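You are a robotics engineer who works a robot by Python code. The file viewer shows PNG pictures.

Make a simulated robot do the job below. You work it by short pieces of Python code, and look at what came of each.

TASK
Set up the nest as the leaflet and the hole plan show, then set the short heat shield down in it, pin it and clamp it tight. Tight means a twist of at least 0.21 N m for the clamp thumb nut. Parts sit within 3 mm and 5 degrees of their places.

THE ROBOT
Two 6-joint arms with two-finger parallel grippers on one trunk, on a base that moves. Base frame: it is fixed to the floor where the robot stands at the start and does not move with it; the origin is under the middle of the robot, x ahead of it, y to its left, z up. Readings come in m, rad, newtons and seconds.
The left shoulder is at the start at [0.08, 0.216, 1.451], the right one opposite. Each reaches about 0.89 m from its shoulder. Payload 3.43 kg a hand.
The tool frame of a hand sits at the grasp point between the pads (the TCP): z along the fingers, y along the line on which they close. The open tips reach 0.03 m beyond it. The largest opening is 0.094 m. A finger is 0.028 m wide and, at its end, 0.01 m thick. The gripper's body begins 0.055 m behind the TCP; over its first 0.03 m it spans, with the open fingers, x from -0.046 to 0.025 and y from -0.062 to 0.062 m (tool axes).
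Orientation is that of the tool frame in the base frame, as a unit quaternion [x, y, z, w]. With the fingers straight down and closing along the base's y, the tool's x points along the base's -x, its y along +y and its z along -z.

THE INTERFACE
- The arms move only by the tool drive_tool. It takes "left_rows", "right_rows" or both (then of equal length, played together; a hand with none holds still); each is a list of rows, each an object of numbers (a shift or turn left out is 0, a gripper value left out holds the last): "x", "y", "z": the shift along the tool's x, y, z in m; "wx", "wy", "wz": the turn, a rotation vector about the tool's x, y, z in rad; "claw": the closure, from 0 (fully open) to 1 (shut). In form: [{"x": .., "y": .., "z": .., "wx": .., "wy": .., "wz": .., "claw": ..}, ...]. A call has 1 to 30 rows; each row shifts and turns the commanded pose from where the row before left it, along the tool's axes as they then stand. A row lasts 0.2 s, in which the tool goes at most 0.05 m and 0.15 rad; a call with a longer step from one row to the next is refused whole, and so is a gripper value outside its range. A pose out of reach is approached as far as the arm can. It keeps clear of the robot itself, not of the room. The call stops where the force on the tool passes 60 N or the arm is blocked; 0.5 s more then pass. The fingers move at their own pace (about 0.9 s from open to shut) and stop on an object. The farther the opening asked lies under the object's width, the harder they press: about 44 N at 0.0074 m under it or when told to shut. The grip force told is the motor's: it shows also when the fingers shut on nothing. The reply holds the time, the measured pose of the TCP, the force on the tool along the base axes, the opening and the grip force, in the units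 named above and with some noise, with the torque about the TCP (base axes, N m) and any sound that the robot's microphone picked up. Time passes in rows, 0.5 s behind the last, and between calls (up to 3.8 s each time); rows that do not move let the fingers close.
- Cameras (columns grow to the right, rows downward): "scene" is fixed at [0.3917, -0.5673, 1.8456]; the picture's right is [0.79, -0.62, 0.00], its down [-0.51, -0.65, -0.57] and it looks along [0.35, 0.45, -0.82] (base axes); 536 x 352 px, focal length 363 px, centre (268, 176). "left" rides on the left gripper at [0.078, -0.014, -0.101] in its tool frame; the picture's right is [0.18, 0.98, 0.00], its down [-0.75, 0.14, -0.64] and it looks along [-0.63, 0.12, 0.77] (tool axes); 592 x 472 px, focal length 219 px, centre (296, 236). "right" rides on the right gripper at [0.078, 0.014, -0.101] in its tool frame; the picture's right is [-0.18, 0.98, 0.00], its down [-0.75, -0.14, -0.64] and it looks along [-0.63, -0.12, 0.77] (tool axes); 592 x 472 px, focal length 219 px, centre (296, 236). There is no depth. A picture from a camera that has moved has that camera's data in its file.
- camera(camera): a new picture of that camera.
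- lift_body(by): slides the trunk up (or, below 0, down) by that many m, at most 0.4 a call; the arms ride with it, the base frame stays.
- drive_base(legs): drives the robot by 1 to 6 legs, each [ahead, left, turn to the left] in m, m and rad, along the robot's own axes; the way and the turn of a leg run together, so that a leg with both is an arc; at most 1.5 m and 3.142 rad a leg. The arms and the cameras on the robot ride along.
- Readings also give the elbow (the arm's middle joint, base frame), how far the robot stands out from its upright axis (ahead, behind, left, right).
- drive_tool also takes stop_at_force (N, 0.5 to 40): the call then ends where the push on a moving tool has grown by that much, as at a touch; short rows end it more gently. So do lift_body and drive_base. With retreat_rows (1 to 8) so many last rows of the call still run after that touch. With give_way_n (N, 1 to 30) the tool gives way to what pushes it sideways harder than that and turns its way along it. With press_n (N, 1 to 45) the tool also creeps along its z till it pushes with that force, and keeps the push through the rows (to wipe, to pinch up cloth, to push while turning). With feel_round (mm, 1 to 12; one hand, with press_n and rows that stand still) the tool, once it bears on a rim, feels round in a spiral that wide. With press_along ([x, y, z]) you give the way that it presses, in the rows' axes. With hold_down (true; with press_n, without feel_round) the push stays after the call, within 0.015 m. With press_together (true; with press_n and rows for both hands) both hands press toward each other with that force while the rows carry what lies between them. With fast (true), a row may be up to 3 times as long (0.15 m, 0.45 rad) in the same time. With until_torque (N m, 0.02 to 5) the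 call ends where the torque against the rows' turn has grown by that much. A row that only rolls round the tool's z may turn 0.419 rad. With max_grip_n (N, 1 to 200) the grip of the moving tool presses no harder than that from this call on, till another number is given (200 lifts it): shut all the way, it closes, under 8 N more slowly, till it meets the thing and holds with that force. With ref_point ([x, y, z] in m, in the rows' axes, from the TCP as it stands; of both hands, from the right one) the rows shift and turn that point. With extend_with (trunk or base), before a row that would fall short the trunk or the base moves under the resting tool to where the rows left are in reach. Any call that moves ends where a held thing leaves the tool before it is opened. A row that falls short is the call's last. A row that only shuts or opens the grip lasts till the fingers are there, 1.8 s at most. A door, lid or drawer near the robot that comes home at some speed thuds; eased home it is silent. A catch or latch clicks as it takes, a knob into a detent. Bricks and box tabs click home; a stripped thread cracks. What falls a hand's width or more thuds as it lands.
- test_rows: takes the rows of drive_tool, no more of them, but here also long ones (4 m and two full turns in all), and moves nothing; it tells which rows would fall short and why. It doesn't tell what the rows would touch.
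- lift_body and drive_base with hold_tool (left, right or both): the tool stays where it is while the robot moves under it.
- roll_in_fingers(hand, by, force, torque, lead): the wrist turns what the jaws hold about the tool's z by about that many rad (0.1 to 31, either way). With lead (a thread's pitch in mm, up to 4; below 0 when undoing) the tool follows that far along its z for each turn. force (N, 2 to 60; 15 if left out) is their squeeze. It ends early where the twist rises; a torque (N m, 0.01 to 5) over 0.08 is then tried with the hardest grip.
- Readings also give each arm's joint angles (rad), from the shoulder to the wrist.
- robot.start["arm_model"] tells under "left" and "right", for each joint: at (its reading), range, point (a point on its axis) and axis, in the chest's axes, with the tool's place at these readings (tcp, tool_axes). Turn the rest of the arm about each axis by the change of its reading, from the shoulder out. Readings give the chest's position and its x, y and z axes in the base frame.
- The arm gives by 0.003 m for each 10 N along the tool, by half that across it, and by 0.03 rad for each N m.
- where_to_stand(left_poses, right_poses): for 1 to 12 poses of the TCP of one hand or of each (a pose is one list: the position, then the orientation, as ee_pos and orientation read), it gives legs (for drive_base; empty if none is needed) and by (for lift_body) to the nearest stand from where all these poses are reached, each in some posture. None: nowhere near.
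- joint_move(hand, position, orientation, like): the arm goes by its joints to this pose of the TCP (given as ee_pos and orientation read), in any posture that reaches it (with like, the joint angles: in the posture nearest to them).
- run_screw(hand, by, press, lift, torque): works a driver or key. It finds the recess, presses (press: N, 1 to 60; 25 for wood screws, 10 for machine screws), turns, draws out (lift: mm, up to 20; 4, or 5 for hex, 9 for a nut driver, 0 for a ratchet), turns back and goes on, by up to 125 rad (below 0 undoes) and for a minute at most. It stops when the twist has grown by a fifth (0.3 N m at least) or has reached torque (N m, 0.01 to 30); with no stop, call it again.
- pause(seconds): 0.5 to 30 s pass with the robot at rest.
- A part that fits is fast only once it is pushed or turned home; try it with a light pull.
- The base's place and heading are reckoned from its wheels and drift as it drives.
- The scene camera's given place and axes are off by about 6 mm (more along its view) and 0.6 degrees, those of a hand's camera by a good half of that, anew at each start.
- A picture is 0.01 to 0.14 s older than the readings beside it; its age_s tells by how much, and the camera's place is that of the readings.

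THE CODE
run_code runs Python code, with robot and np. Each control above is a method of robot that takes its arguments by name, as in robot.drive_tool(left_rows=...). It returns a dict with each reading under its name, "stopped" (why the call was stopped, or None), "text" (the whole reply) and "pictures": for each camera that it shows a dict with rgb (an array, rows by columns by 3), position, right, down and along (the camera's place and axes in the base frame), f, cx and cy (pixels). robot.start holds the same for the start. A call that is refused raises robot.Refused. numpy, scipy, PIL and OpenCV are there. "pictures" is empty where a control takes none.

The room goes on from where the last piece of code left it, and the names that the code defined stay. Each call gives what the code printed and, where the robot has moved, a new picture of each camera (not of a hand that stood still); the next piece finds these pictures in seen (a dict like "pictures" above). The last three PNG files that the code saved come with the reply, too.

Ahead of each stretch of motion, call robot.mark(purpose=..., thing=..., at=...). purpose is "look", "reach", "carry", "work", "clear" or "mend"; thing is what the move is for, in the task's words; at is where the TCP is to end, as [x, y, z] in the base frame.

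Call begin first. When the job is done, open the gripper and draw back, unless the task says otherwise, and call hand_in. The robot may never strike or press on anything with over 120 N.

Request:
begin()

```text
The code runs in /workdir/runs/start0.
clock: 0.0
left_ee_pos: [0.4843, 0.5325, 0.9982]
left_orientation: [0.0, 1.0, 0.0, -0.001]
left_contact_force: [-0.1, -0.1, 0.2]
left_wrist_torque: [0.01, -0.01, -0.01]
left_grip_width: 0.0942
left_grasp_force: 0.0
left_joint angles: [0.665, 0.478, 0.0, 1.393, 0.0, -1.871, -0.665]
left_elbow: [0.2376, 0.3371, 1.146]
right_ee_pos: [0.4843, -0.2536, 0.9988]
right_orientation: [0.0, 1.0, 0.001, 0.001]
right_contact_force: [-0.2, -0.1, 0.1]
right_wrist_torque: [-0.01, -0.01, 0.03]
right_grip_width: 0.0939
right_grasp_force: 0.0
right_joint angles: [0.093, 0.187, 0.0, 1.826, 0.0, -2.011, -0.093]
right_elbow: [0.1828, -0.2252, 1.1028]
trunk travel left (down, up): [-0.783, 0.057]
robot x, y, heading: [0.0011, -0.0042, 0.004]
stands out: [0.538, 0.332, 0.595, 0.315]
chest position: [-0.0004, -0.0004, 1.4522]
chest axes: [[1.0, 0.0, -0.0002], [0.0, 1.0, -0.0001], [0.0002, 0.0001, 1.0]]
at 0 s; pictures: scene, right, left
```

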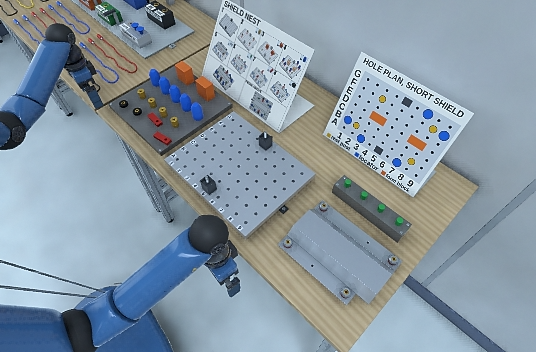

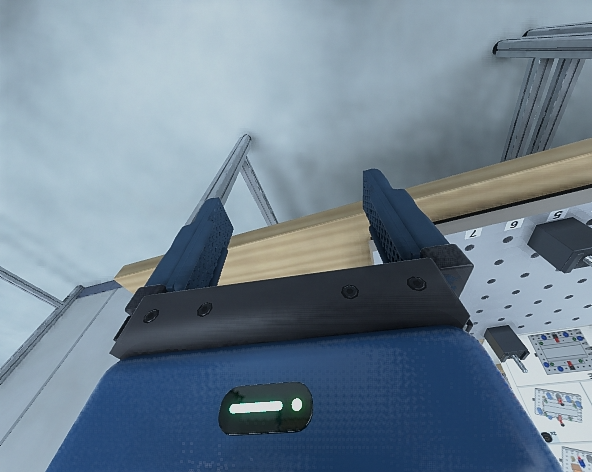

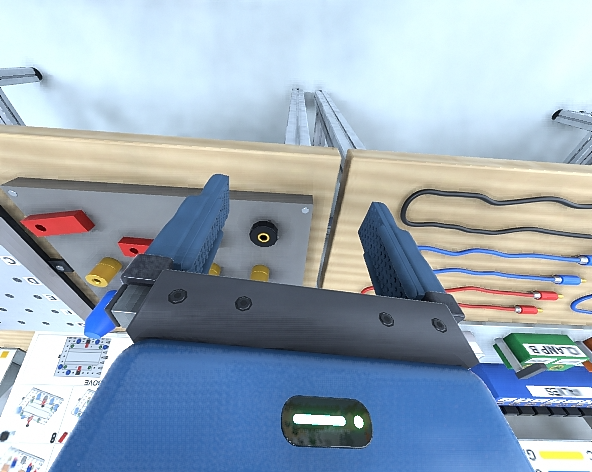

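```python
from PIL import Image
import cv2, json
P=robot.start['pictures']
for k in P:
    print(k,{a:(b if a!='rgb' else b.shape) for a,b in P[k].items()})
def up(rgb,box=None,s=4,name='a.png'):
    im=Image.fromarray(np.asarray(rgb).astype(np.uint8))
    if box: im=im.crop(box)
    im=im.resize((int(im.width*s),int(im.height*s)),Image.BICUBIC); im.save(name); return im
up(P['scene']['rgb'],(90,0,330,240),5,'a.png')
up(P['scene']['rgb'],(270,40,490,320),5,'b.png')
print(robot.start['arm_model'])
print([k for k in robot.start])
```

```text
scene {'position': array([ 0.3917, -0.5673,  1.8456]), 'right': array([ 0.7855, -0.6188,  0.    ]), 'down': array([-0.5093, -0.6465, -0.568 ]), 'along': array([ 0.3515,  0.4462, -0.823 ]), 'f': 363.2, 'cx': 268.0, 'cy': 176.0, 'age_s': 0.045, 'rgb': (352, 536, 3)}
right {'position': array([ 0.4083, -0.2394,  1.0993]), 'right': array([1.845e-01, 9.829e-01, 7.000e-04]), 'down': array([ 0.7525, -0.1418,  0.643 ]), 'along': array([ 0.6321, -0.118 , -0.7658]), 'f': 218.8, 'cx': 296.0, 'cy': 236.0, 'age_s': 0.028, 'rgb': (472, 592, 3)}
left {'position': array([0.4076, 0.5157, 1.0996]), 'right': array([-0.1821,  0.9833,  0.0017]), 'down': array([0.7536, 0.1385, 0.6425]), 'along': array([ 0.6316,  0.1183, -0.7662]), 'f': 218.8, 'cx': 296.0, 'cy': 236.0, 'age_s': 0.04, 'rgb': (472, 592, 3)}
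{'left': {'at': [0.66445, 0.47787, 0.0, 1.39242, 0.0, -1.87029, -0.66462], 'range': [[-1.8675, 1.8675], [-1.15192, 2.16421], [0.0, 0.0], [0.03491, 2.56563], [-2.86234, 2.86234], [-2.00713, 2.00713], [-3.00197, 3.00197]], 'point': [[0.0797, 0.2155, 0.1021], [0.0797, 0.2155, 0.0002], [0.1191, 0.2464, -0.0963], [0.2368, 0.3386, -0.3045], [0.3219, 0.4052, -0.3099], [0.4843, 0.5325, -0.2462], [0.4843, 0.5325, -0.3162]], 'axis': [[-0.0002, -0.0001, 1.0], [0.6167, -0.7872, 0.0001], [0.0, 0.0, 0.0], [0.6167, -0.7872, 0.0001], [-0.7521, -0.5892, -0.2952], [0.6167, -0.7872, 0.0], [-0.0002, -0.0001, 1.0]], 'slides': [False, False, False, False, False, False, False], 'tcp': [0.4843, 0.5325, -0.4512], 'tool_axes': [[-1.0, 0.0, -0.0002], [0.0, 1.0, 0.0001], [0.0002, 0.0001, -1.0]]}, 'right': {'at': [0.0925, 0.18605, 0.0, 1.82631, 0.0, -2.00992, -0.09233], 'range': [[-1.8675, 1.8675], [-1.15192, 2.16421], [0.0, 0.0], [0.03491, 2.56563], [-2.86234, 2.86234], [-2.00713, 2.00713], [-3.00197, 3.00197]], 'point': [[0.0797, -0.2157, 0.1021], [0.0797, -0.2157, 0.0002], [0.0997, -0.2176, -0.1066], [0.1827, -0.2252, -0.3491], [0.29, -0.2352, -0.3391], [0.4843, -0.2532, -0.2468], [0.4845, -0.2532, -0.3168]], 'axis': [[0.0002, 0.0001, -1.0], [-0.0923, -0.9957, -0.0001], [0.0, 0.0, 0.0], [-0.0923, -0.9957, -0.0001], [0.9001, -0.0835, 0.4275], [-0.0923, -0.9957, 0.0], [0.0026, -0.0002, -1.0]], 'slides': [False, False, False, False, False, False, False], 'tcp': [0.4849, -0.2533, -0.4518], 'tool_axes': [[-1.0, 0.0001, -0.0026], [0.0001, 1.0, -0.0002], [0.0026, -0.0002, -1.0]]}}
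['stopped', 'text', 'clock', 'left_ee_pos', 'left_orientation', 'left_contact_force', 'left_wrist_torque', 'left_grip_width', 'left_grasp_force', 'left_joint angles', 'left_elbow', 'right_ee_pos', 'right_orientation', 'right_contact_force', 'right_wrist_torque', 'right_grip_width', 'right_grasp_force', 'right_joint angles', 'right_elbow', 'trunk travel left (down, up)', 'robot x, y, heading', 'stands out', 'chest position', 'chest axes', 'pictures', 'arm_model']
at 0 s; pictures: a.png, b.png
```

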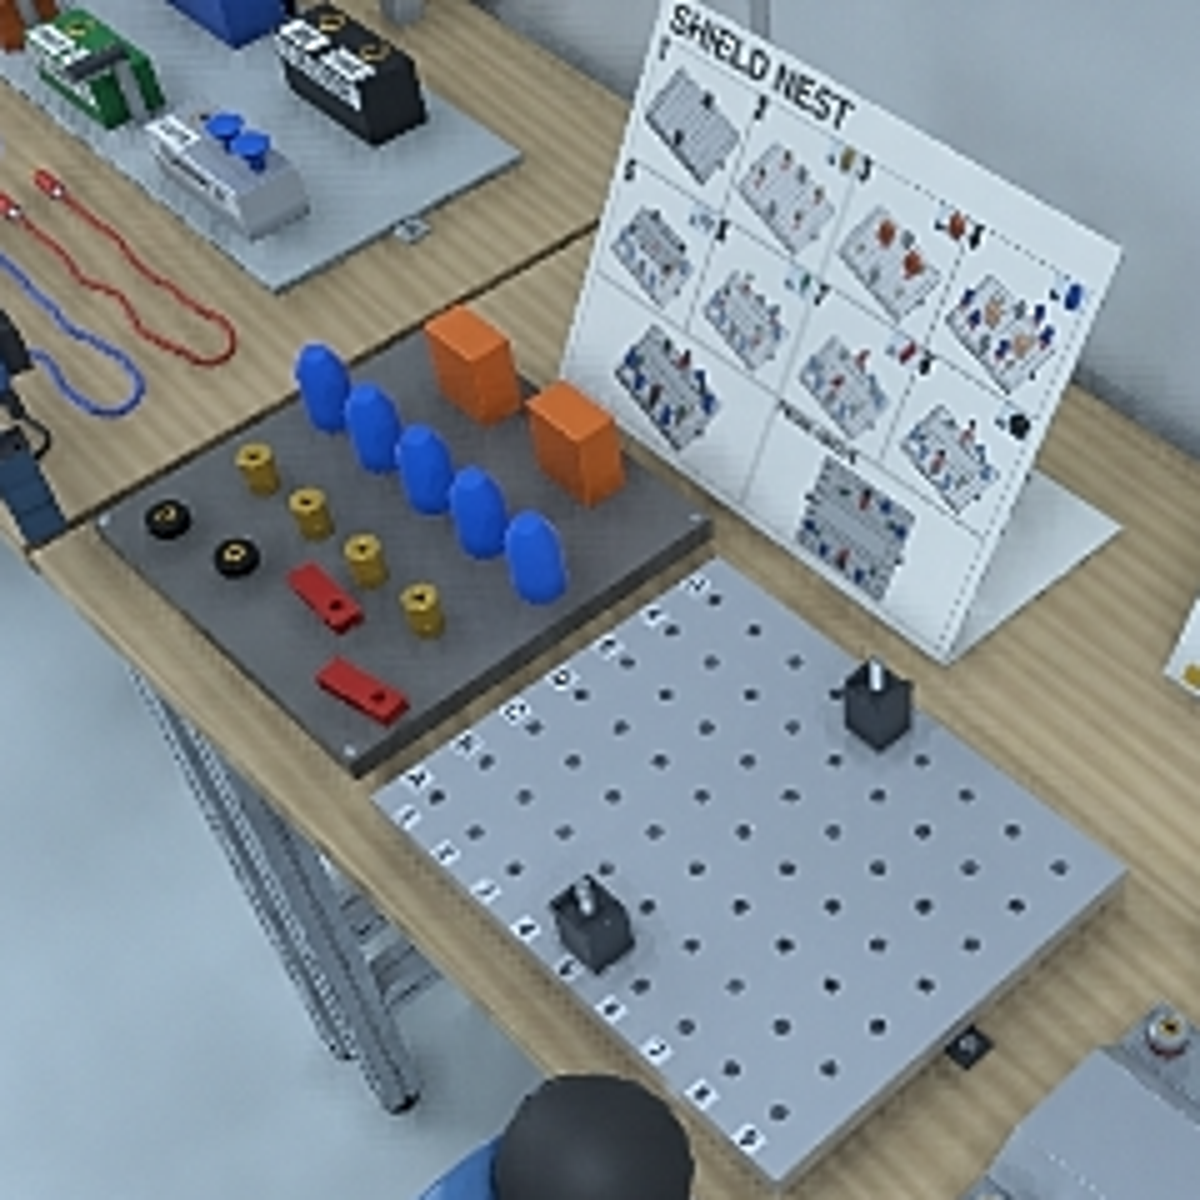

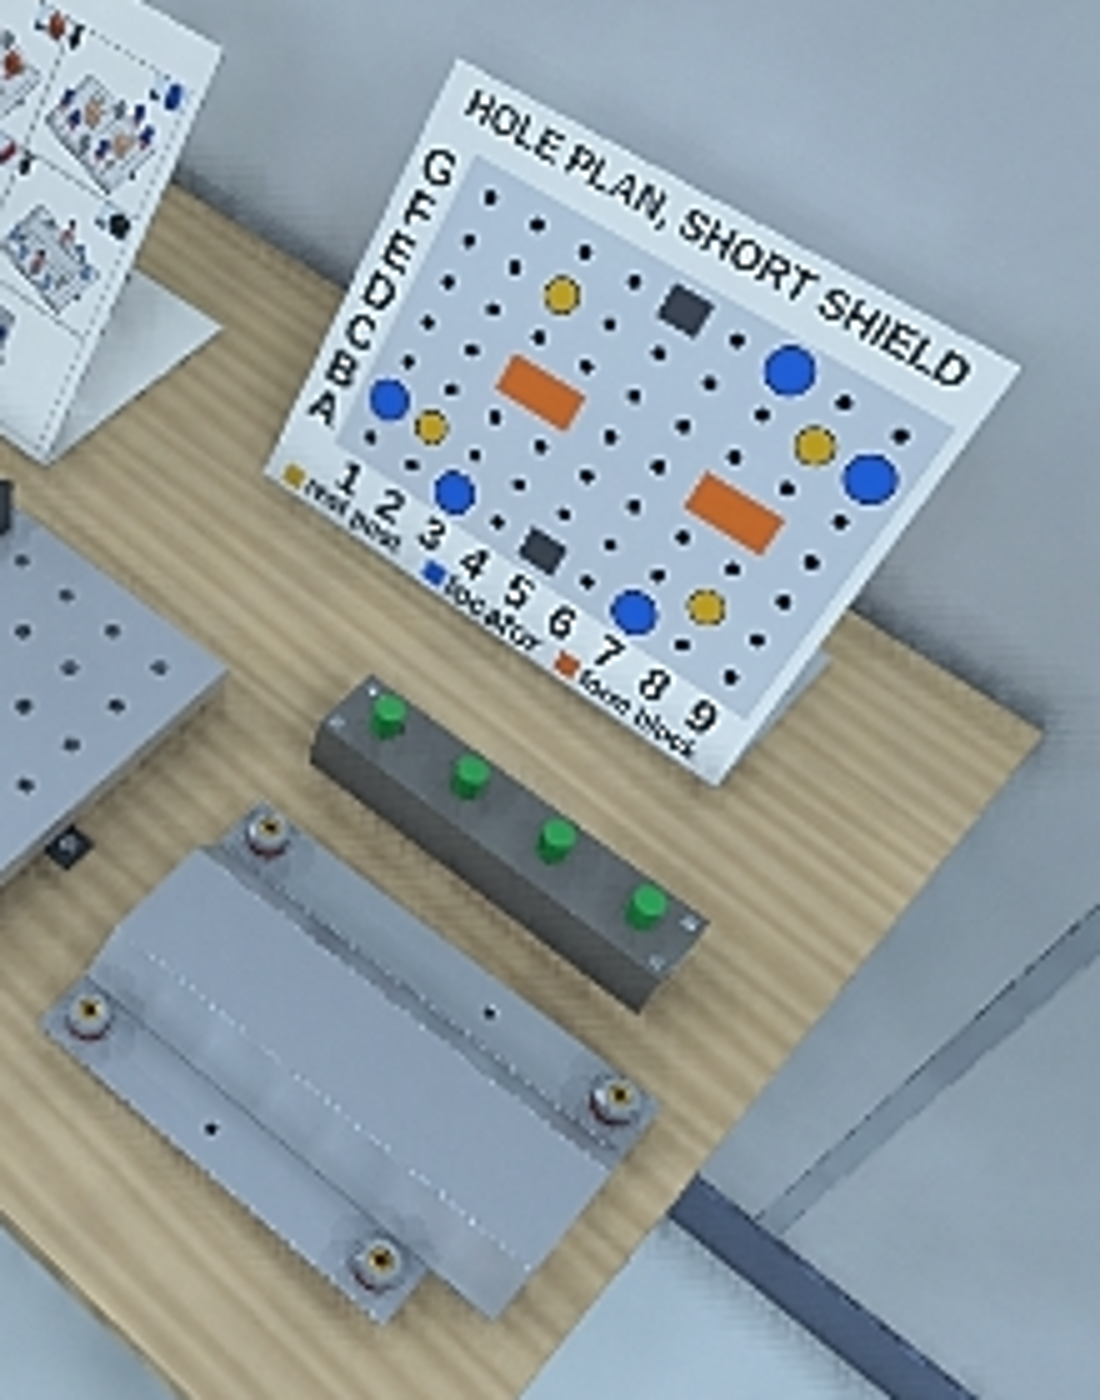

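```python
r=robot.camera(camera='scene'); print(r.keys()); print(r['text'])
def avg(cam,n=8):
    ims=[];
    for i in range(n):
        p=robot.camera(camera=cam)['pictures'][cam]; ims.append(p['rgb'].astype(float))
    q=dict(p); q['rgb']=np.mean(ims,0); q['ims']=ims
    return q
S0=avg('scene',12)
print(np.std(S0['ims'],0).mean())
def warp(rgb,src,w,h,name):
    M=cv2.getPerspectiveTransform(np.float32(src),np.float32([[0,0],[w,0],[w,h],[0,h]]))
    o=cv2.warpPerspective(rgb.astype(np.float32),M,(w,h),flags=cv2.INTER_CUBIC)
    Image.fromarray(np.clip(o,0,255).astype(np.uint8)).save(name); return M
warp(S0['rgb'],[[270+458/5-.5,40+58/5-.5],[270+1022/5-.5,40+368/5-.5],[270+718/5-.5,40+785/5-.5],[270+263/5-.5,40+470/5-.5]],1100,900,'a.png')
warp(S0['rgb'],[[90+665/5-.5,-2/5-.5],[90+1122/5-.5,248/5-.5],[90+948/5-.5,662/5-.5],[90+555/5-.5,385/5-.5]],1300,1100,'b.png')
```

```text
dict_keys(['stopped', 'text', 'taken', 'pictures'])
taken
0.715344465436534
at 0 s; pictures: a.png, b.png
```

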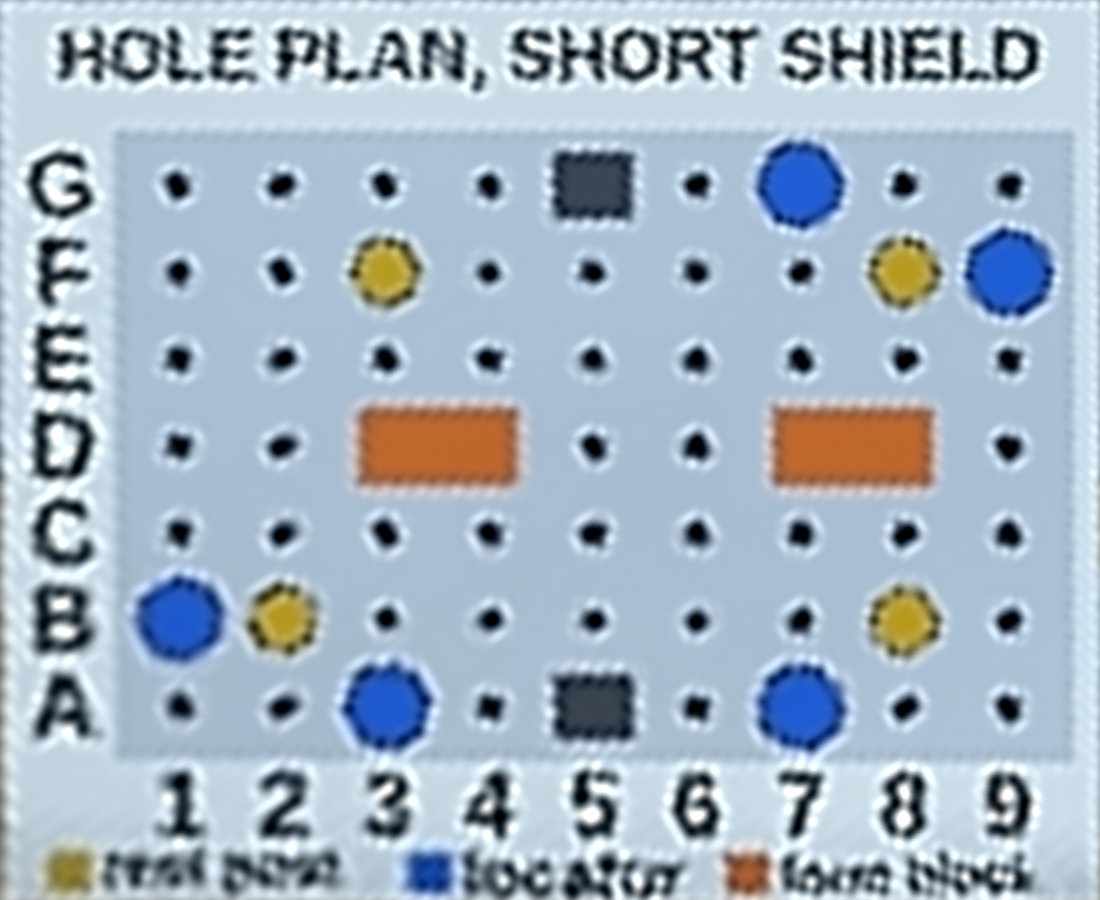

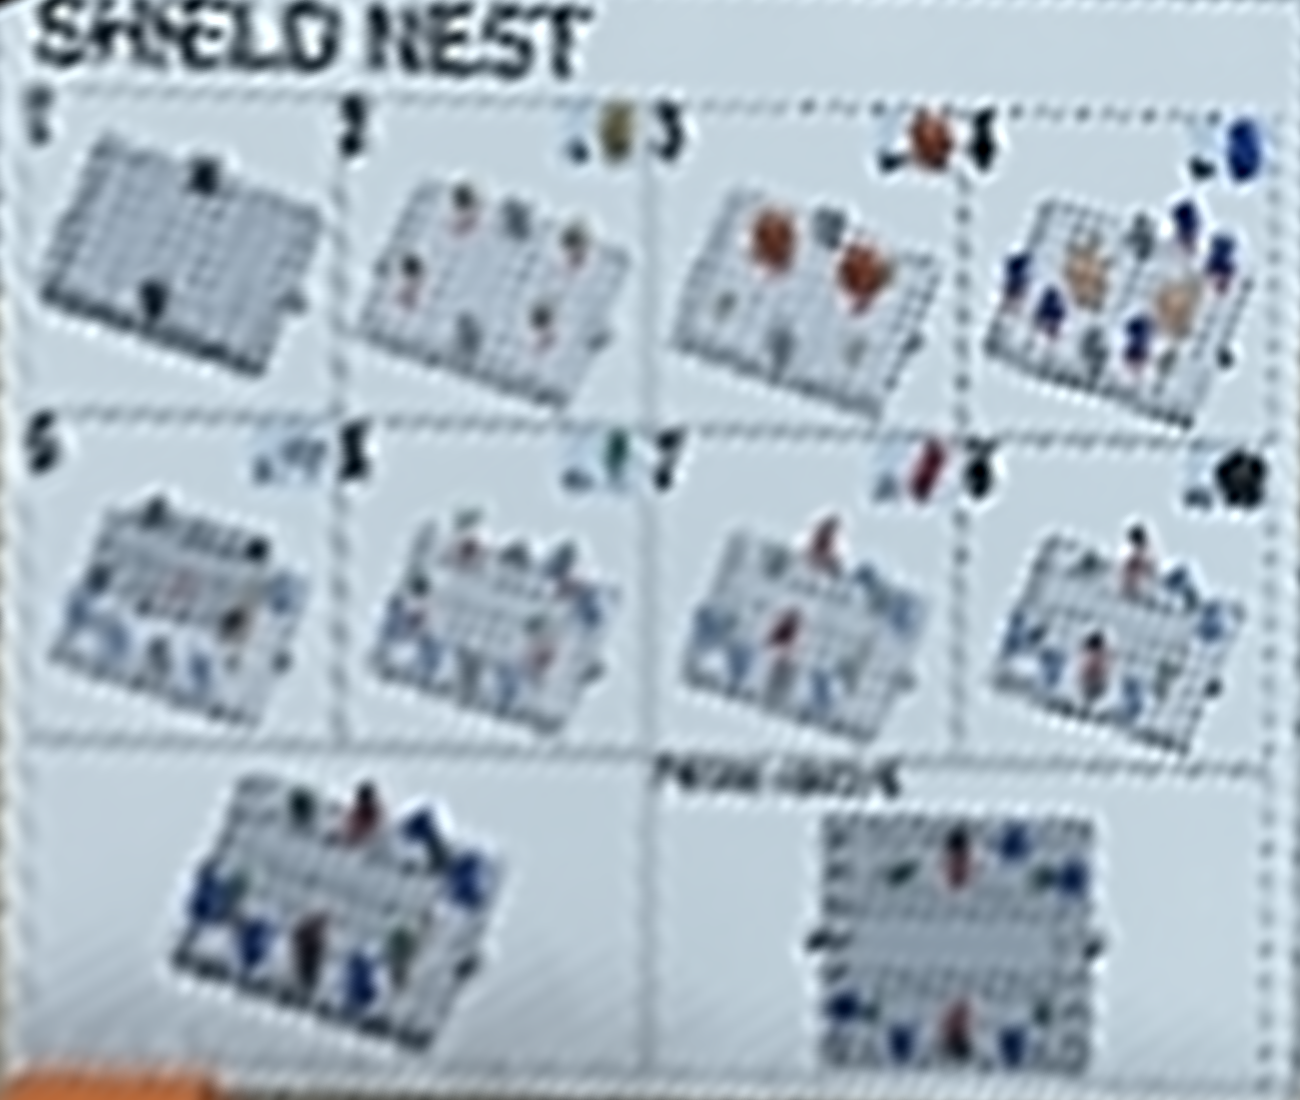

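```python
from scipy.spatial.transform import Rotation as Rot
from scipy.optimize import least_squares
from PIL import ImageDraw
L0=avg('left',6); R0=avg('right',6)
def proj(c,X):
    d=np.asarray(X,float)-c['position']; z=d@c['along']
    return np.stack([c['cx']+c['f']*(d@c['right'])/z, c['cy']+c['f']*(d@c['down'])/z],-1)
def ray(c,uv):
    uv=np.asarray(uv,float)
    d=c['along']+((uv[...,0:1]-c['cx'])/c['f'])*c['right']+((uv[...,1:2]-c['cy'])/c['f'])*c['down']
    return d/np.linalg.norm(d,axis=-1,keepdims=True)
def onz(c,uv,z):
    d=ray(c,uv); t=(z-c['position'][2])/d[...,2:3]; return c['position']+t*d
up(R0['rgb'],(400,150,592,472),5,'a.png')
up(L0['rgb'],(0,140,340,400),4,'b.png')
```

```text
at 0 s; pictures: a.png, b.png
```

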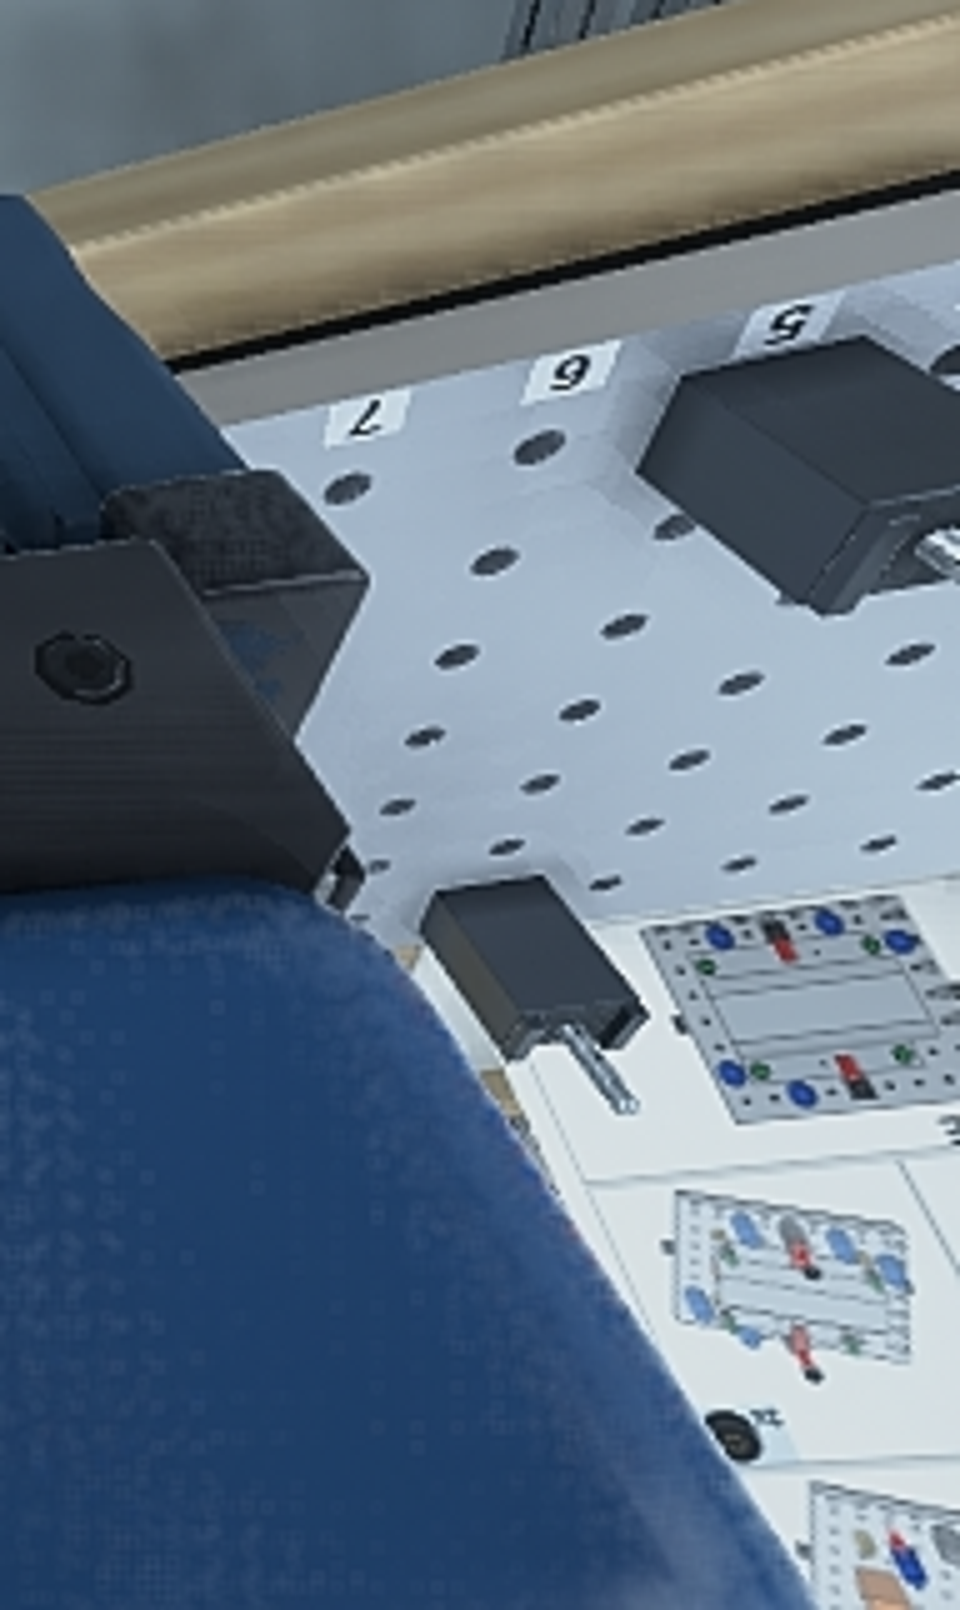

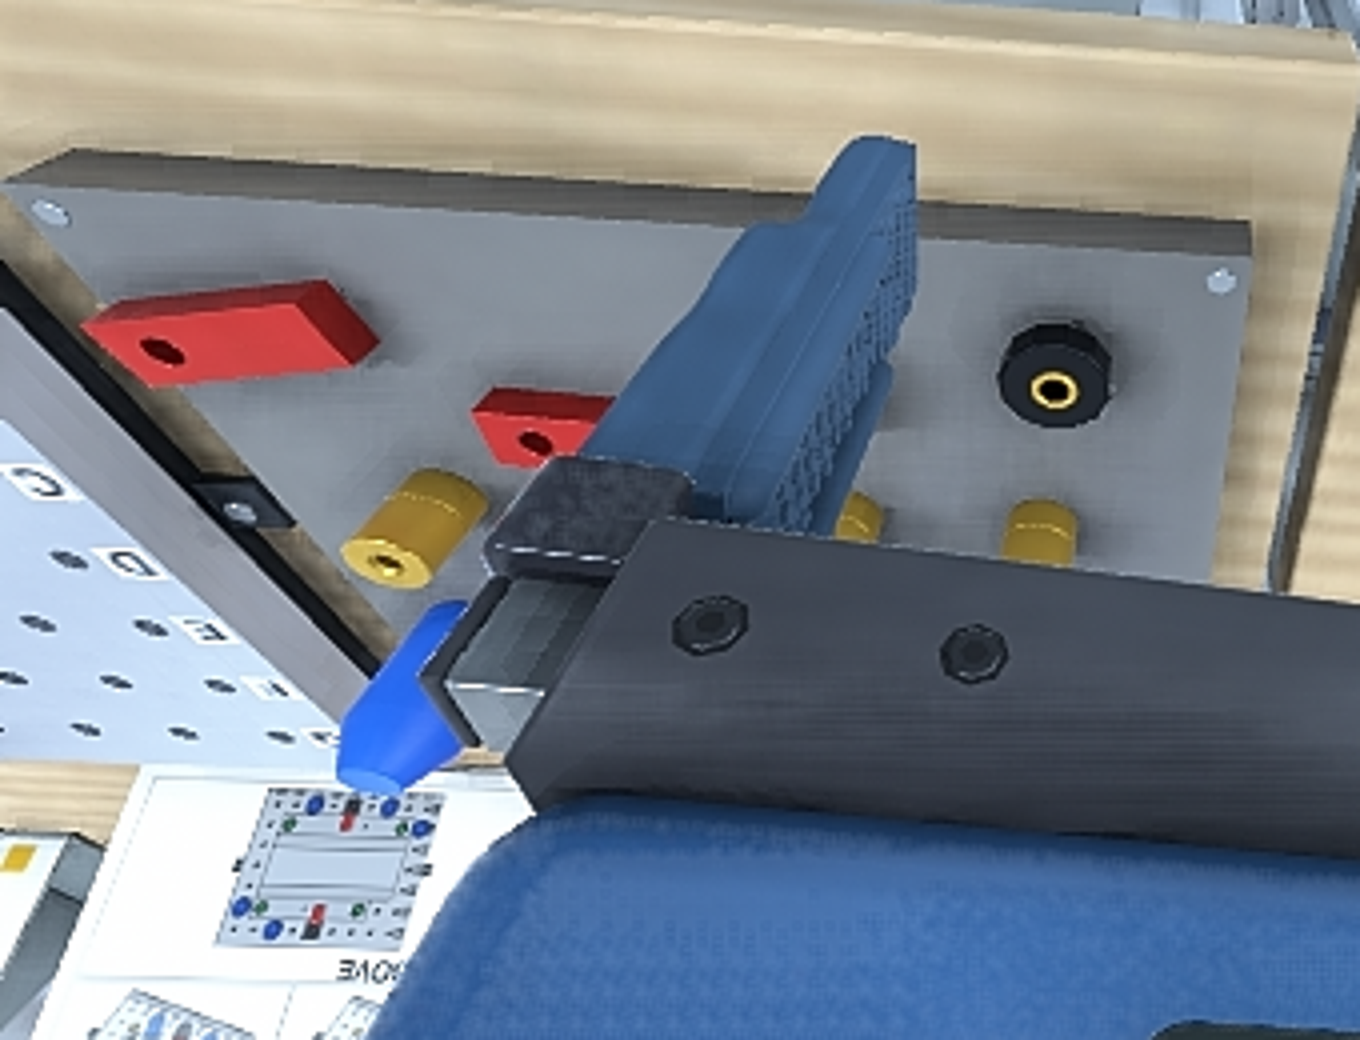

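```python
def gray(c): return np.asarray(c['rgb'],float).mean(2)
def dark_centroid(g,uv,r=3.5,it=3):
    u,v=uv
    for _ in range(it):
        x0,x1=int(u-r-1),int(u+r+2); y0,y1=int(v-r-1),int(v+r+2)
        if x0<0 or y0<0 or x1>g.shape[1] or y1>g.shape[0]: return None
        sub=g[y0:y1,x0:x1]; yy,xx=np.mgrid[y0:y1,x0:x1]+.5
        m=(xx-u)**2+(yy-v)**2<=r*r
        bg=np.percentile(sub[m],70)
        w=np.clip(bg-sub-0.15*(bg-sub[m].min()),0,None)*m
        if w.sum()<1: return None
        u,v=(w*xx).sum()/w.sum(),(w*yy).sum()/w.sum()
    return np.array([u,v])
rows='ABCDEFG'
H=cv2.getPerspectiveTransform(np.float32([[0,0],[6,0],[0,8],[6,8]]),np.float32([[90+437/5,796/5],[90+714/5,600/5],[90+779/5,1112/5],[90+1058/5,867/5]]))
g=gray(S0); obsS=[]
for i in range(7):
    for j in range(9):
        if (i,j) in [(0,4),(6,4),(0,3),(6,3),(1,3)]: continue
        p=H@[i,j,1]; p=p[:2]/p[2]
        q=dark_centroid(g,p,2.8)
        if q is not None and np.linalg.norm(q-p)<1.2: obsS.append((i,j,q))
print(len(obsS))
def grid(par,i,j):
    x,y,z,th,p=par
    c,s=np.cos(th),np.sin(th); a=(np.asarray(i)-3)*p; b=-(np.asarray(j)-4)*p
    return np.stack([x+c*a-s*b,y+s*a+c*b,z+0*a],-1)
I=np.array([o[0] for o in obsS]);J=np.array([o[1] for o in obsS]);U=np.array([o[2] for o in obsS])
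for p in [0.03,0.035,0.04]:
    r=least_squares(lambda x:(proj(S0,grid([*x,p],I,J))-U).ravel(),[0.7,0,0.8,0]); print(p,r.x,np.std(r.fun))
# right camera
oR=[(0,6,347,488),(0,5,539,447),(1,5,494,561),(2,5,457,656),(3,5,424,737),(4,5,397,806),(2,4,623,625),(3,4,579,710),(4,4,540,783),(5,4,506,846),(3,3,741,683),(4,3,689,759),(5,3,644,826),(6,3,604,884),(3,2,910,654),(4,2,844,735),(5,2,788,804),(6,2,739,864),(6,1,878,845)]
gR=gray(R0)
UR=np.array([dark_centroid(gR,(400+o[2]/5,150+o[3]/5),6) for o in oR]);IR=np.array([o[0] for o in oR]);JR=np.array([o[1] for o in oR])
for p in [0.03,0.035,0.04]:
    r=least_squares(lambda x:(proj(R0,grid([*x,p],IR,JR))-UR).ravel(),[0.7,0,0.8,0]); print('R',p,r.x,np.std(r.fun))
oL=[(3,0,68,559),(4,0,150,628),(5,0,220,686),(6,0,280,737),(4,1,37,623),(5,1,116,681),(6,1,183,733),(6,2,85,730)]
gL=gray(L0)
UL=np.array([dark_centroid(gL,(o[2]/4,140+o[3]/4),5.5) for o in oL]);IL=np.array([o[0] for o in oL]);JL=np.array([o[1] for o in oL])
for p in [0.03,0.035,0.04]:
    r=least_squares(lambda x:(proj(L0,grid([*x,p],IL,JL))-UL).ravel(),[0.7,0,0.8,0]); print('L',p,r.x,np.std(r.fun))
```

```text
58
0.03 [ 0.65102753 -0.12647945  1.15137856  0.12110468] 0.07648873307748959
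0.035 [ 0.69424878 -0.05300936  1.03567499  0.12110468] 0.07648873307777869
0.04 [0.73747004 0.02046073 0.91997141 0.12110468] 0.07648873307685222
R 0.03 [ 0.65070234 -0.03970504  0.95546938  0.1304965 ] 0.3388795923112404
R 0.035 [ 0.69110273 -0.00642255  0.93149761  0.1304965 ] 0.33887959230593356
R 0.04 [0.73150312 0.02685995 0.90752584 0.1304965 ] 0.33887959231125614
L 0.03 [0.65156195 0.14691737 0.95517411 0.12463444] 0.1449108136989553
L 0.035 [0.69222227 0.0854536  0.93110313 0.12463444] 0.1449108137025281
L 0.04 [0.7328826  0.02398983 0.90703215 0.12463444] 0.14491081370194883
at 0 s; pictures: none, as the robot has not moved
```

```python
def adj(c,d):
    # d: 3 shift (camera axes), 3 rotvec (camera axes)
    A=np.stack([c['right'],c['down'],c['along']],1)
    u,_,vt=np.linalg.svd(A); A=u@vt
    q=dict(c); q['position']=c['position']+A@d[:3]; B=A@Rot.from_rotvec(d[3:6]).as_matrix()
    q['right'],q['down'],q['along']=B[:,0],B[:,1],B[:,2]; return q
def res(x):
    par=[*x[:4],0.04]
    o=[(proj(adj(S0,x[4:10]),grid(par,I,J))-U).ravel()/0.1,(proj(adj(R0,x[10:16]),grid(par,IR,JR))-UR).ravel()/0.15,(proj(adj(L0,x[16:22]),grid(par,IL,JL))-UL).ravel()/0.15]
    o+=[x[4:7]/np.array([.004,.004,.008]),x[7:10]/0.007,x[10:13]/0.0022,x[13:16]/0.004,x[16:19]/0.0022,x[19:22]/0.004]
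    return np.concatenate(o)
r=least_squares(res,np.r_[0.732,0.025,0.907,0.127,np.zeros(18)])
np.set_printoptions(precision=4,suppress=True,linewidth=150)
print(r.x[:4],r.x[4:10],r.x[10:16],r.x[16:22],np.std(r.fun))
x0=r.x; PL0=[*x0[:4],0.04]
S0c=adj(S0,x0[4:10]);R0c=adj(R0,x0[10:16]);L0c=adj(L0,x0[16:22])
def topview(c,z,xr,yr,s,name=None,gridstep=0.05):
    # up = +x, right = -y
    xs=np.arange(xr[1],xr[0],-s); ys=np.arange(yr[1],yr[0],-s)
    X,Y=np.meshgrid(xs,ys,indexing='ij'); Pw=np.stack([X,Y,z+0*X],-1)
    uv=proj(c,Pw)-.5
    o=cv2.remap(np.asarray(c['rgb'],np.float32),uv[...,0].astype(np.float32),uv[...,1].astype(np.float32),cv2.INTER_CUBIC)
    im=Image.fromarray(np.clip(o,0,255).astype(np.uint8)); d=ImageDraw.Draw(im)
    if gridstep:
      for x in np.arange(np.ceil(xr[0]/gridstep)*gridstep,xr[1],gridstep):
        v=(xr[1]-x)/s; d.line([(0,v),(12,v)],fill='red'); d.text((14,v-5),'%.3f'%x,fill='red')
      for y in np.arange(np.ceil(yr[0]/gridstep)*gridstep,yr[1],gridstep):
        u=(yr[1]-y)/s; d.line([(u,0),(u,12)],fill='red'); d.text((u-10,14),'%.3f'%y,fill='red')
    if name: im.save(name)
    return im
topview(S0c,0.907,(0.45,1.1),(-0.65,0.65),0.0008,'a.png')
up(S0['rgb'],(95,55,240,160),10,'b.png')
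up(S0['rgb'],(270,170,420,315),9,'c.png')
```

```text
[0.7318 0.0246 0.9112 0.1248] [-0.0042 -0.0008  0.0054 -0.005  -0.0023 -0.0026] [0.0001 0.0012 0.0015 0.0046 0.0046 0.0117] [-0.0006 -0.0007 -0.0013 -0.0022 -0.0023 -0.0056] 0.9213992697326274
at 0 s; pictures: a.png, b.png, c.png
```

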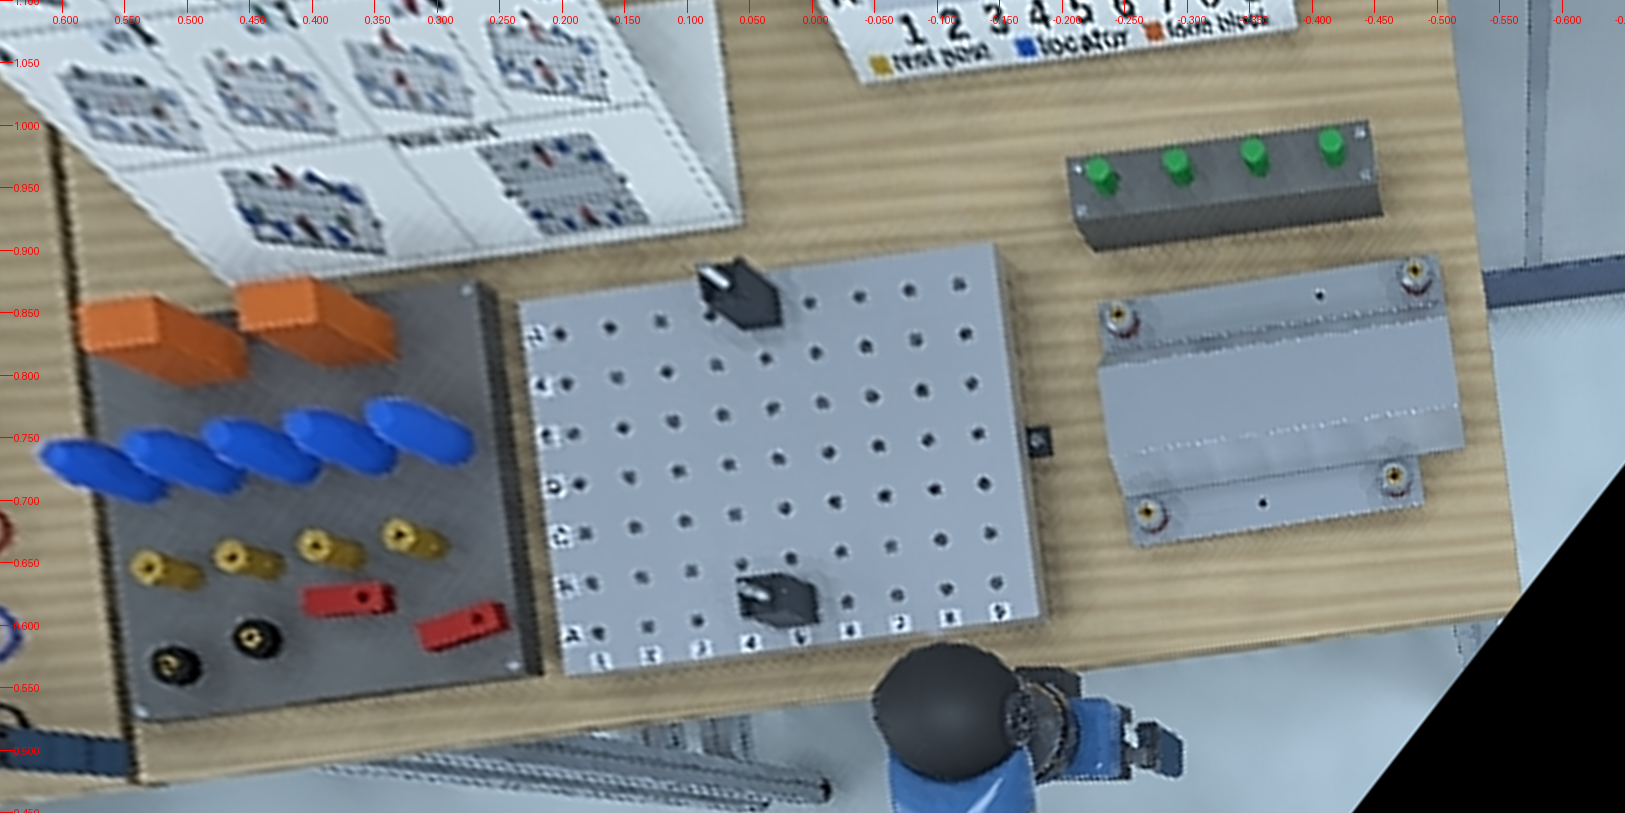

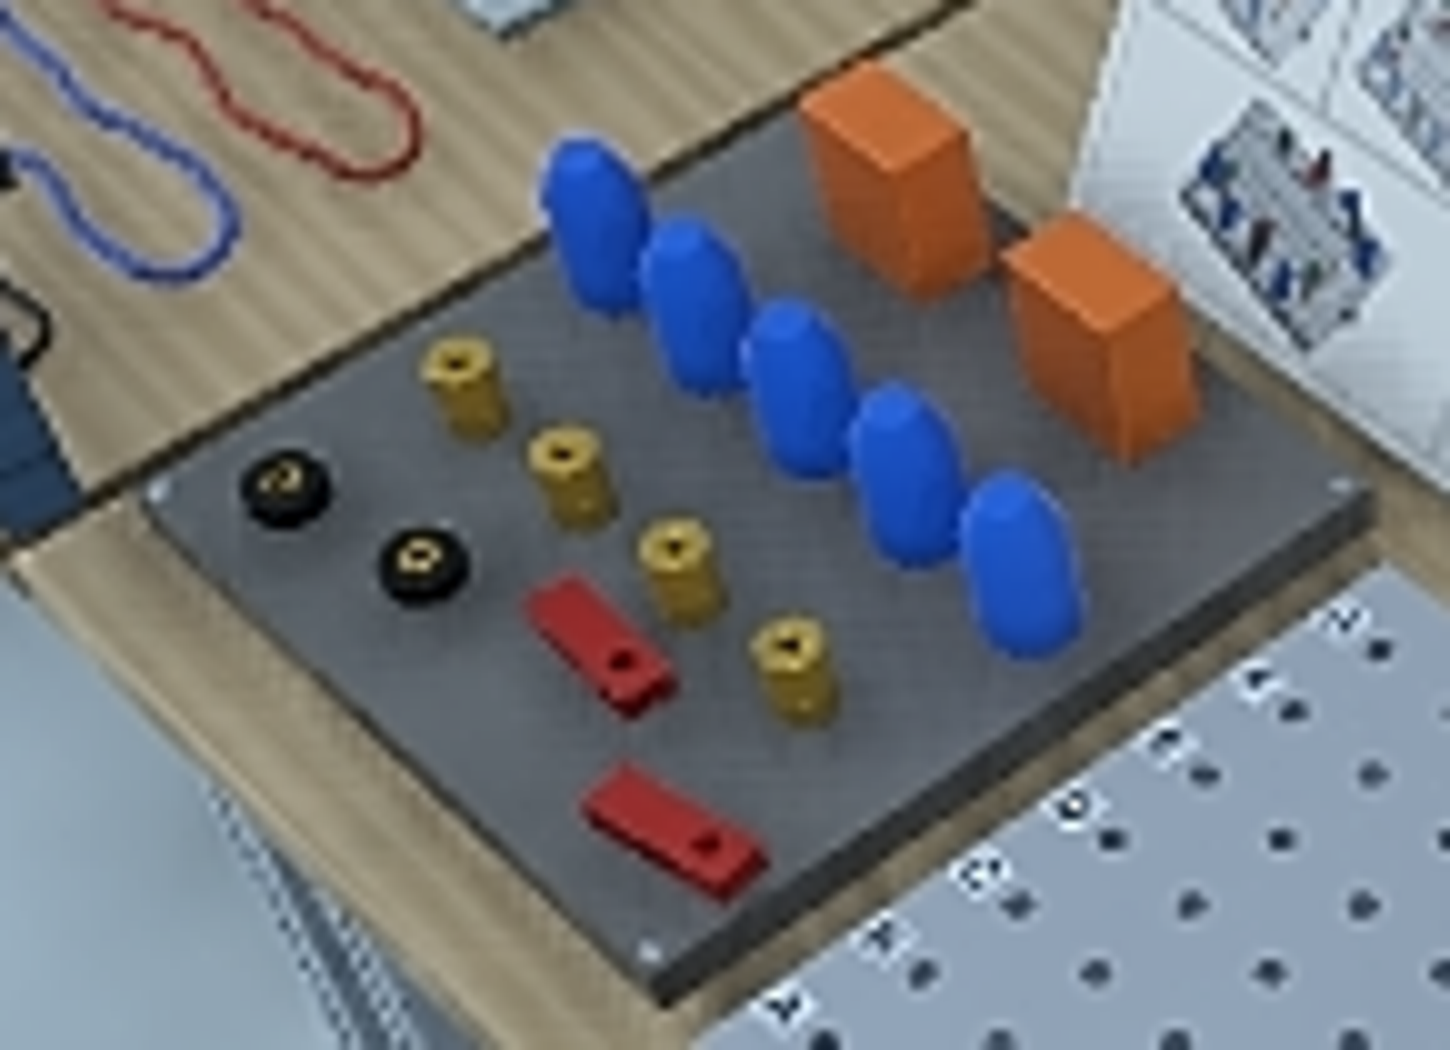

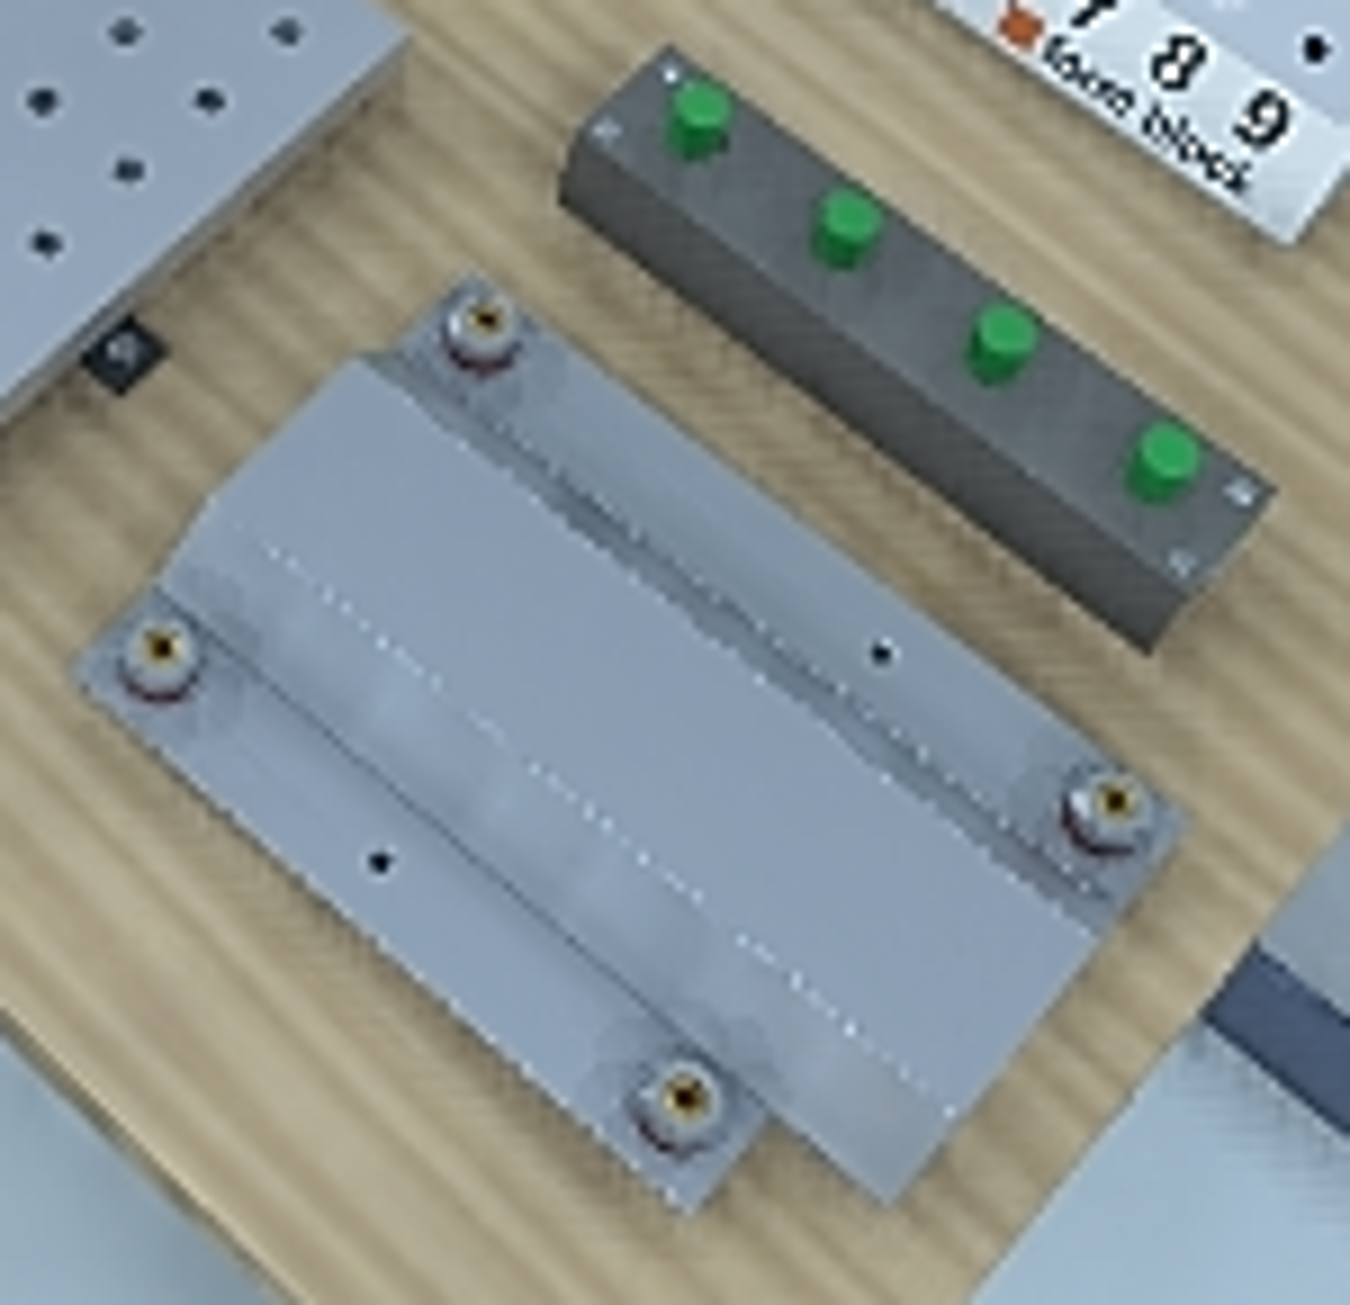

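```python
def tri(obs):
    A=np.zeros((3,3));b=np.zeros(3)
    for c,uv in obs:
        d=ray(c,uv);M=np.eye(3)-np.outer(d,d);A+=M;b+=M@c['position']
    X=np.linalg.solve(A,b)
    r=least_squares(lambda X:np.concatenate([proj(c,X)-uv for c,uv in obs]),X)
    return r.x,np.abs(r.fun).max()
def toplate(X,par=None):
    par=PL0 if par is None else par
    d=np.asarray(X)-par[:3]; return d@Rot.from_euler('z',par[3]).as_matrix()
def fromplate(X,par=None):
    par=PL0 if par is None else par
    return np.asarray(X)@Rot.from_euler('z',par[3]).as_matrix().T+par[:3]
for n,a,b in [('post4',(174.0,119.5),(96.25,280.5)),('nut1',(123.3,102.8),(263.25,237.5)),('strap1',(165.9,139.5),(40.75,228)),('strap2',(157.2,121.1),(133.75,250.75)),('screwR',(160,150.1),(12.5,193)),('screwL',(110.9,104),(305.25,210)),('loc5',(196.2,104),(92.5,335)),('traycornerR',(161.2,153.0),(1,185.5))]:
    X,e=tri([(S0c,np.array(a)),(L0c,np.array(b))]); print(n,X,round(e,2),toplate(X))
X,e=tri([(S0c,np.array((265.2,132.4))),(R0c,np.array((525.4,371)))]);print('stud',X,e,toplate(X))
sb=lambda u,v:np.array([95+u/10,55+v/10])
for z in [0.035,0.04]:
  print([toplate(onz(S0c,sb(*p),PL0[2]+z)) for p in [(457,362),(562,453),(675,547),(790,645)]])
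print('loc',[toplate(onz(S0c,sb(*p),PL0[2]+0.07)) for p in [(578,153),(682,230),(786,314),(897,400),(1012,490)]])
for z in [0.06,0.07]:
  print('blk',[toplate(onz(S0c,sb(*p),PL0[2]+z)) for p in [(800,100),(872,62),(968,128),(895,168),(1003,258),(1077,210),(1177,282),(1105,328)]])
print('blkbase',[toplate(onz(S0c,sb(*p),PL0[2]-0.002)) for p in [(925,305),(997,258),(1132,465),(1203,415),(1028,390)]])
```

```text
post4 [0.6661 0.3105 0.9287] 0.07 [-0.0296  0.2918  0.0175]
nut1 [0.5685 0.5075 0.9152] 0.32 [-0.1019  0.4995  0.0039]
strap1 [0.6049 0.2648 0.9108] 0.03 [-0.096   0.2541 -0.0004]
strap2 [0.6221 0.3565 0.9114] 0.15 [-0.0675  0.343   0.0002]
screwR [0.5704 0.2469 0.8997] 0.2 [-0.1325  0.2406 -0.0116]
screwL [0.5341 0.5483 0.8996] 0.53 [-0.131   0.5442 -0.0116]
loc5 [0.7503 0.2951 0.9593] 0.54 [0.0521 0.2661 0.0481]
traycornerR [0.5662 0.2355 0.8958] 0.38 [-0.1381  0.2298 -0.0154]
stud [0.85   0.0396 0.9759] 0.13201948411591502 [0.1192 0.0002 0.0647]
[array([-0.0379,  0.4697,  0.035 ]), array([-0.0382,  0.4052,  0.035 ]), array([-0.0374,  0.3401,  0.035 ]), array([-0.0372,  0.2756,  0.035 ])]
[array([-0.04 ,  0.464,  0.04 ]), array([-0.0403,  0.3999,  0.04  ]), array([-0.0394,  0.3352,  0.04  ]), array([-0.0393,  0.2711,  0.04  ])]
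loc [array([0.0394, 0.4906, 0.07  ]), array([0.0413, 0.4306, 0.07  ]), array([0.041 , 0.3698, 0.07  ]), array([0.0418, 0.3089, 0.07  ]), array([0.0423, 0.2478, 0.07  ])]
blk [array([0.1192, 0.4692, 0.06  ]), array([0.151 , 0.4676, 0.06  ]), array([0.1528, 0.4131, 0.06  ]), array([0.1205, 0.4145, 0.06  ]), array([0.1178, 0.3493, 0.06  ]), array([0.1524, 0.3504, 0.06  ]), array([0.1531, 0.2961, 0.06  ]), array([0.1202, 0.2959, 0.06  ])]
blk [array([0.1131, 0.4576, 0.07  ]), array([0.1446, 0.4561, 0.07  ]), array([0.1463, 0.4022, 0.07  ]), array([0.1144, 0.4036, 0.07  ]), array([0.1117, 0.3391, 0.07  ]), array([0.1459, 0.3401, 0.07  ]), array([0.1466, 0.2865, 0.07  ]), array([0.1141, 0.2863, 0.07  ])]
blkbase [array([ 0.1186,  0.4129, -0.002 ]), array([ 0.1539,  0.4142, -0.002 ]), array([ 0.1189,  0.2928, -0.002 ]), array([ 0.1537,  0.2943, -0.002 ]), array([ 0.1169,  0.3499, -0.002 ])]
at 0 s; pictures: none, as the robot has not moved
```

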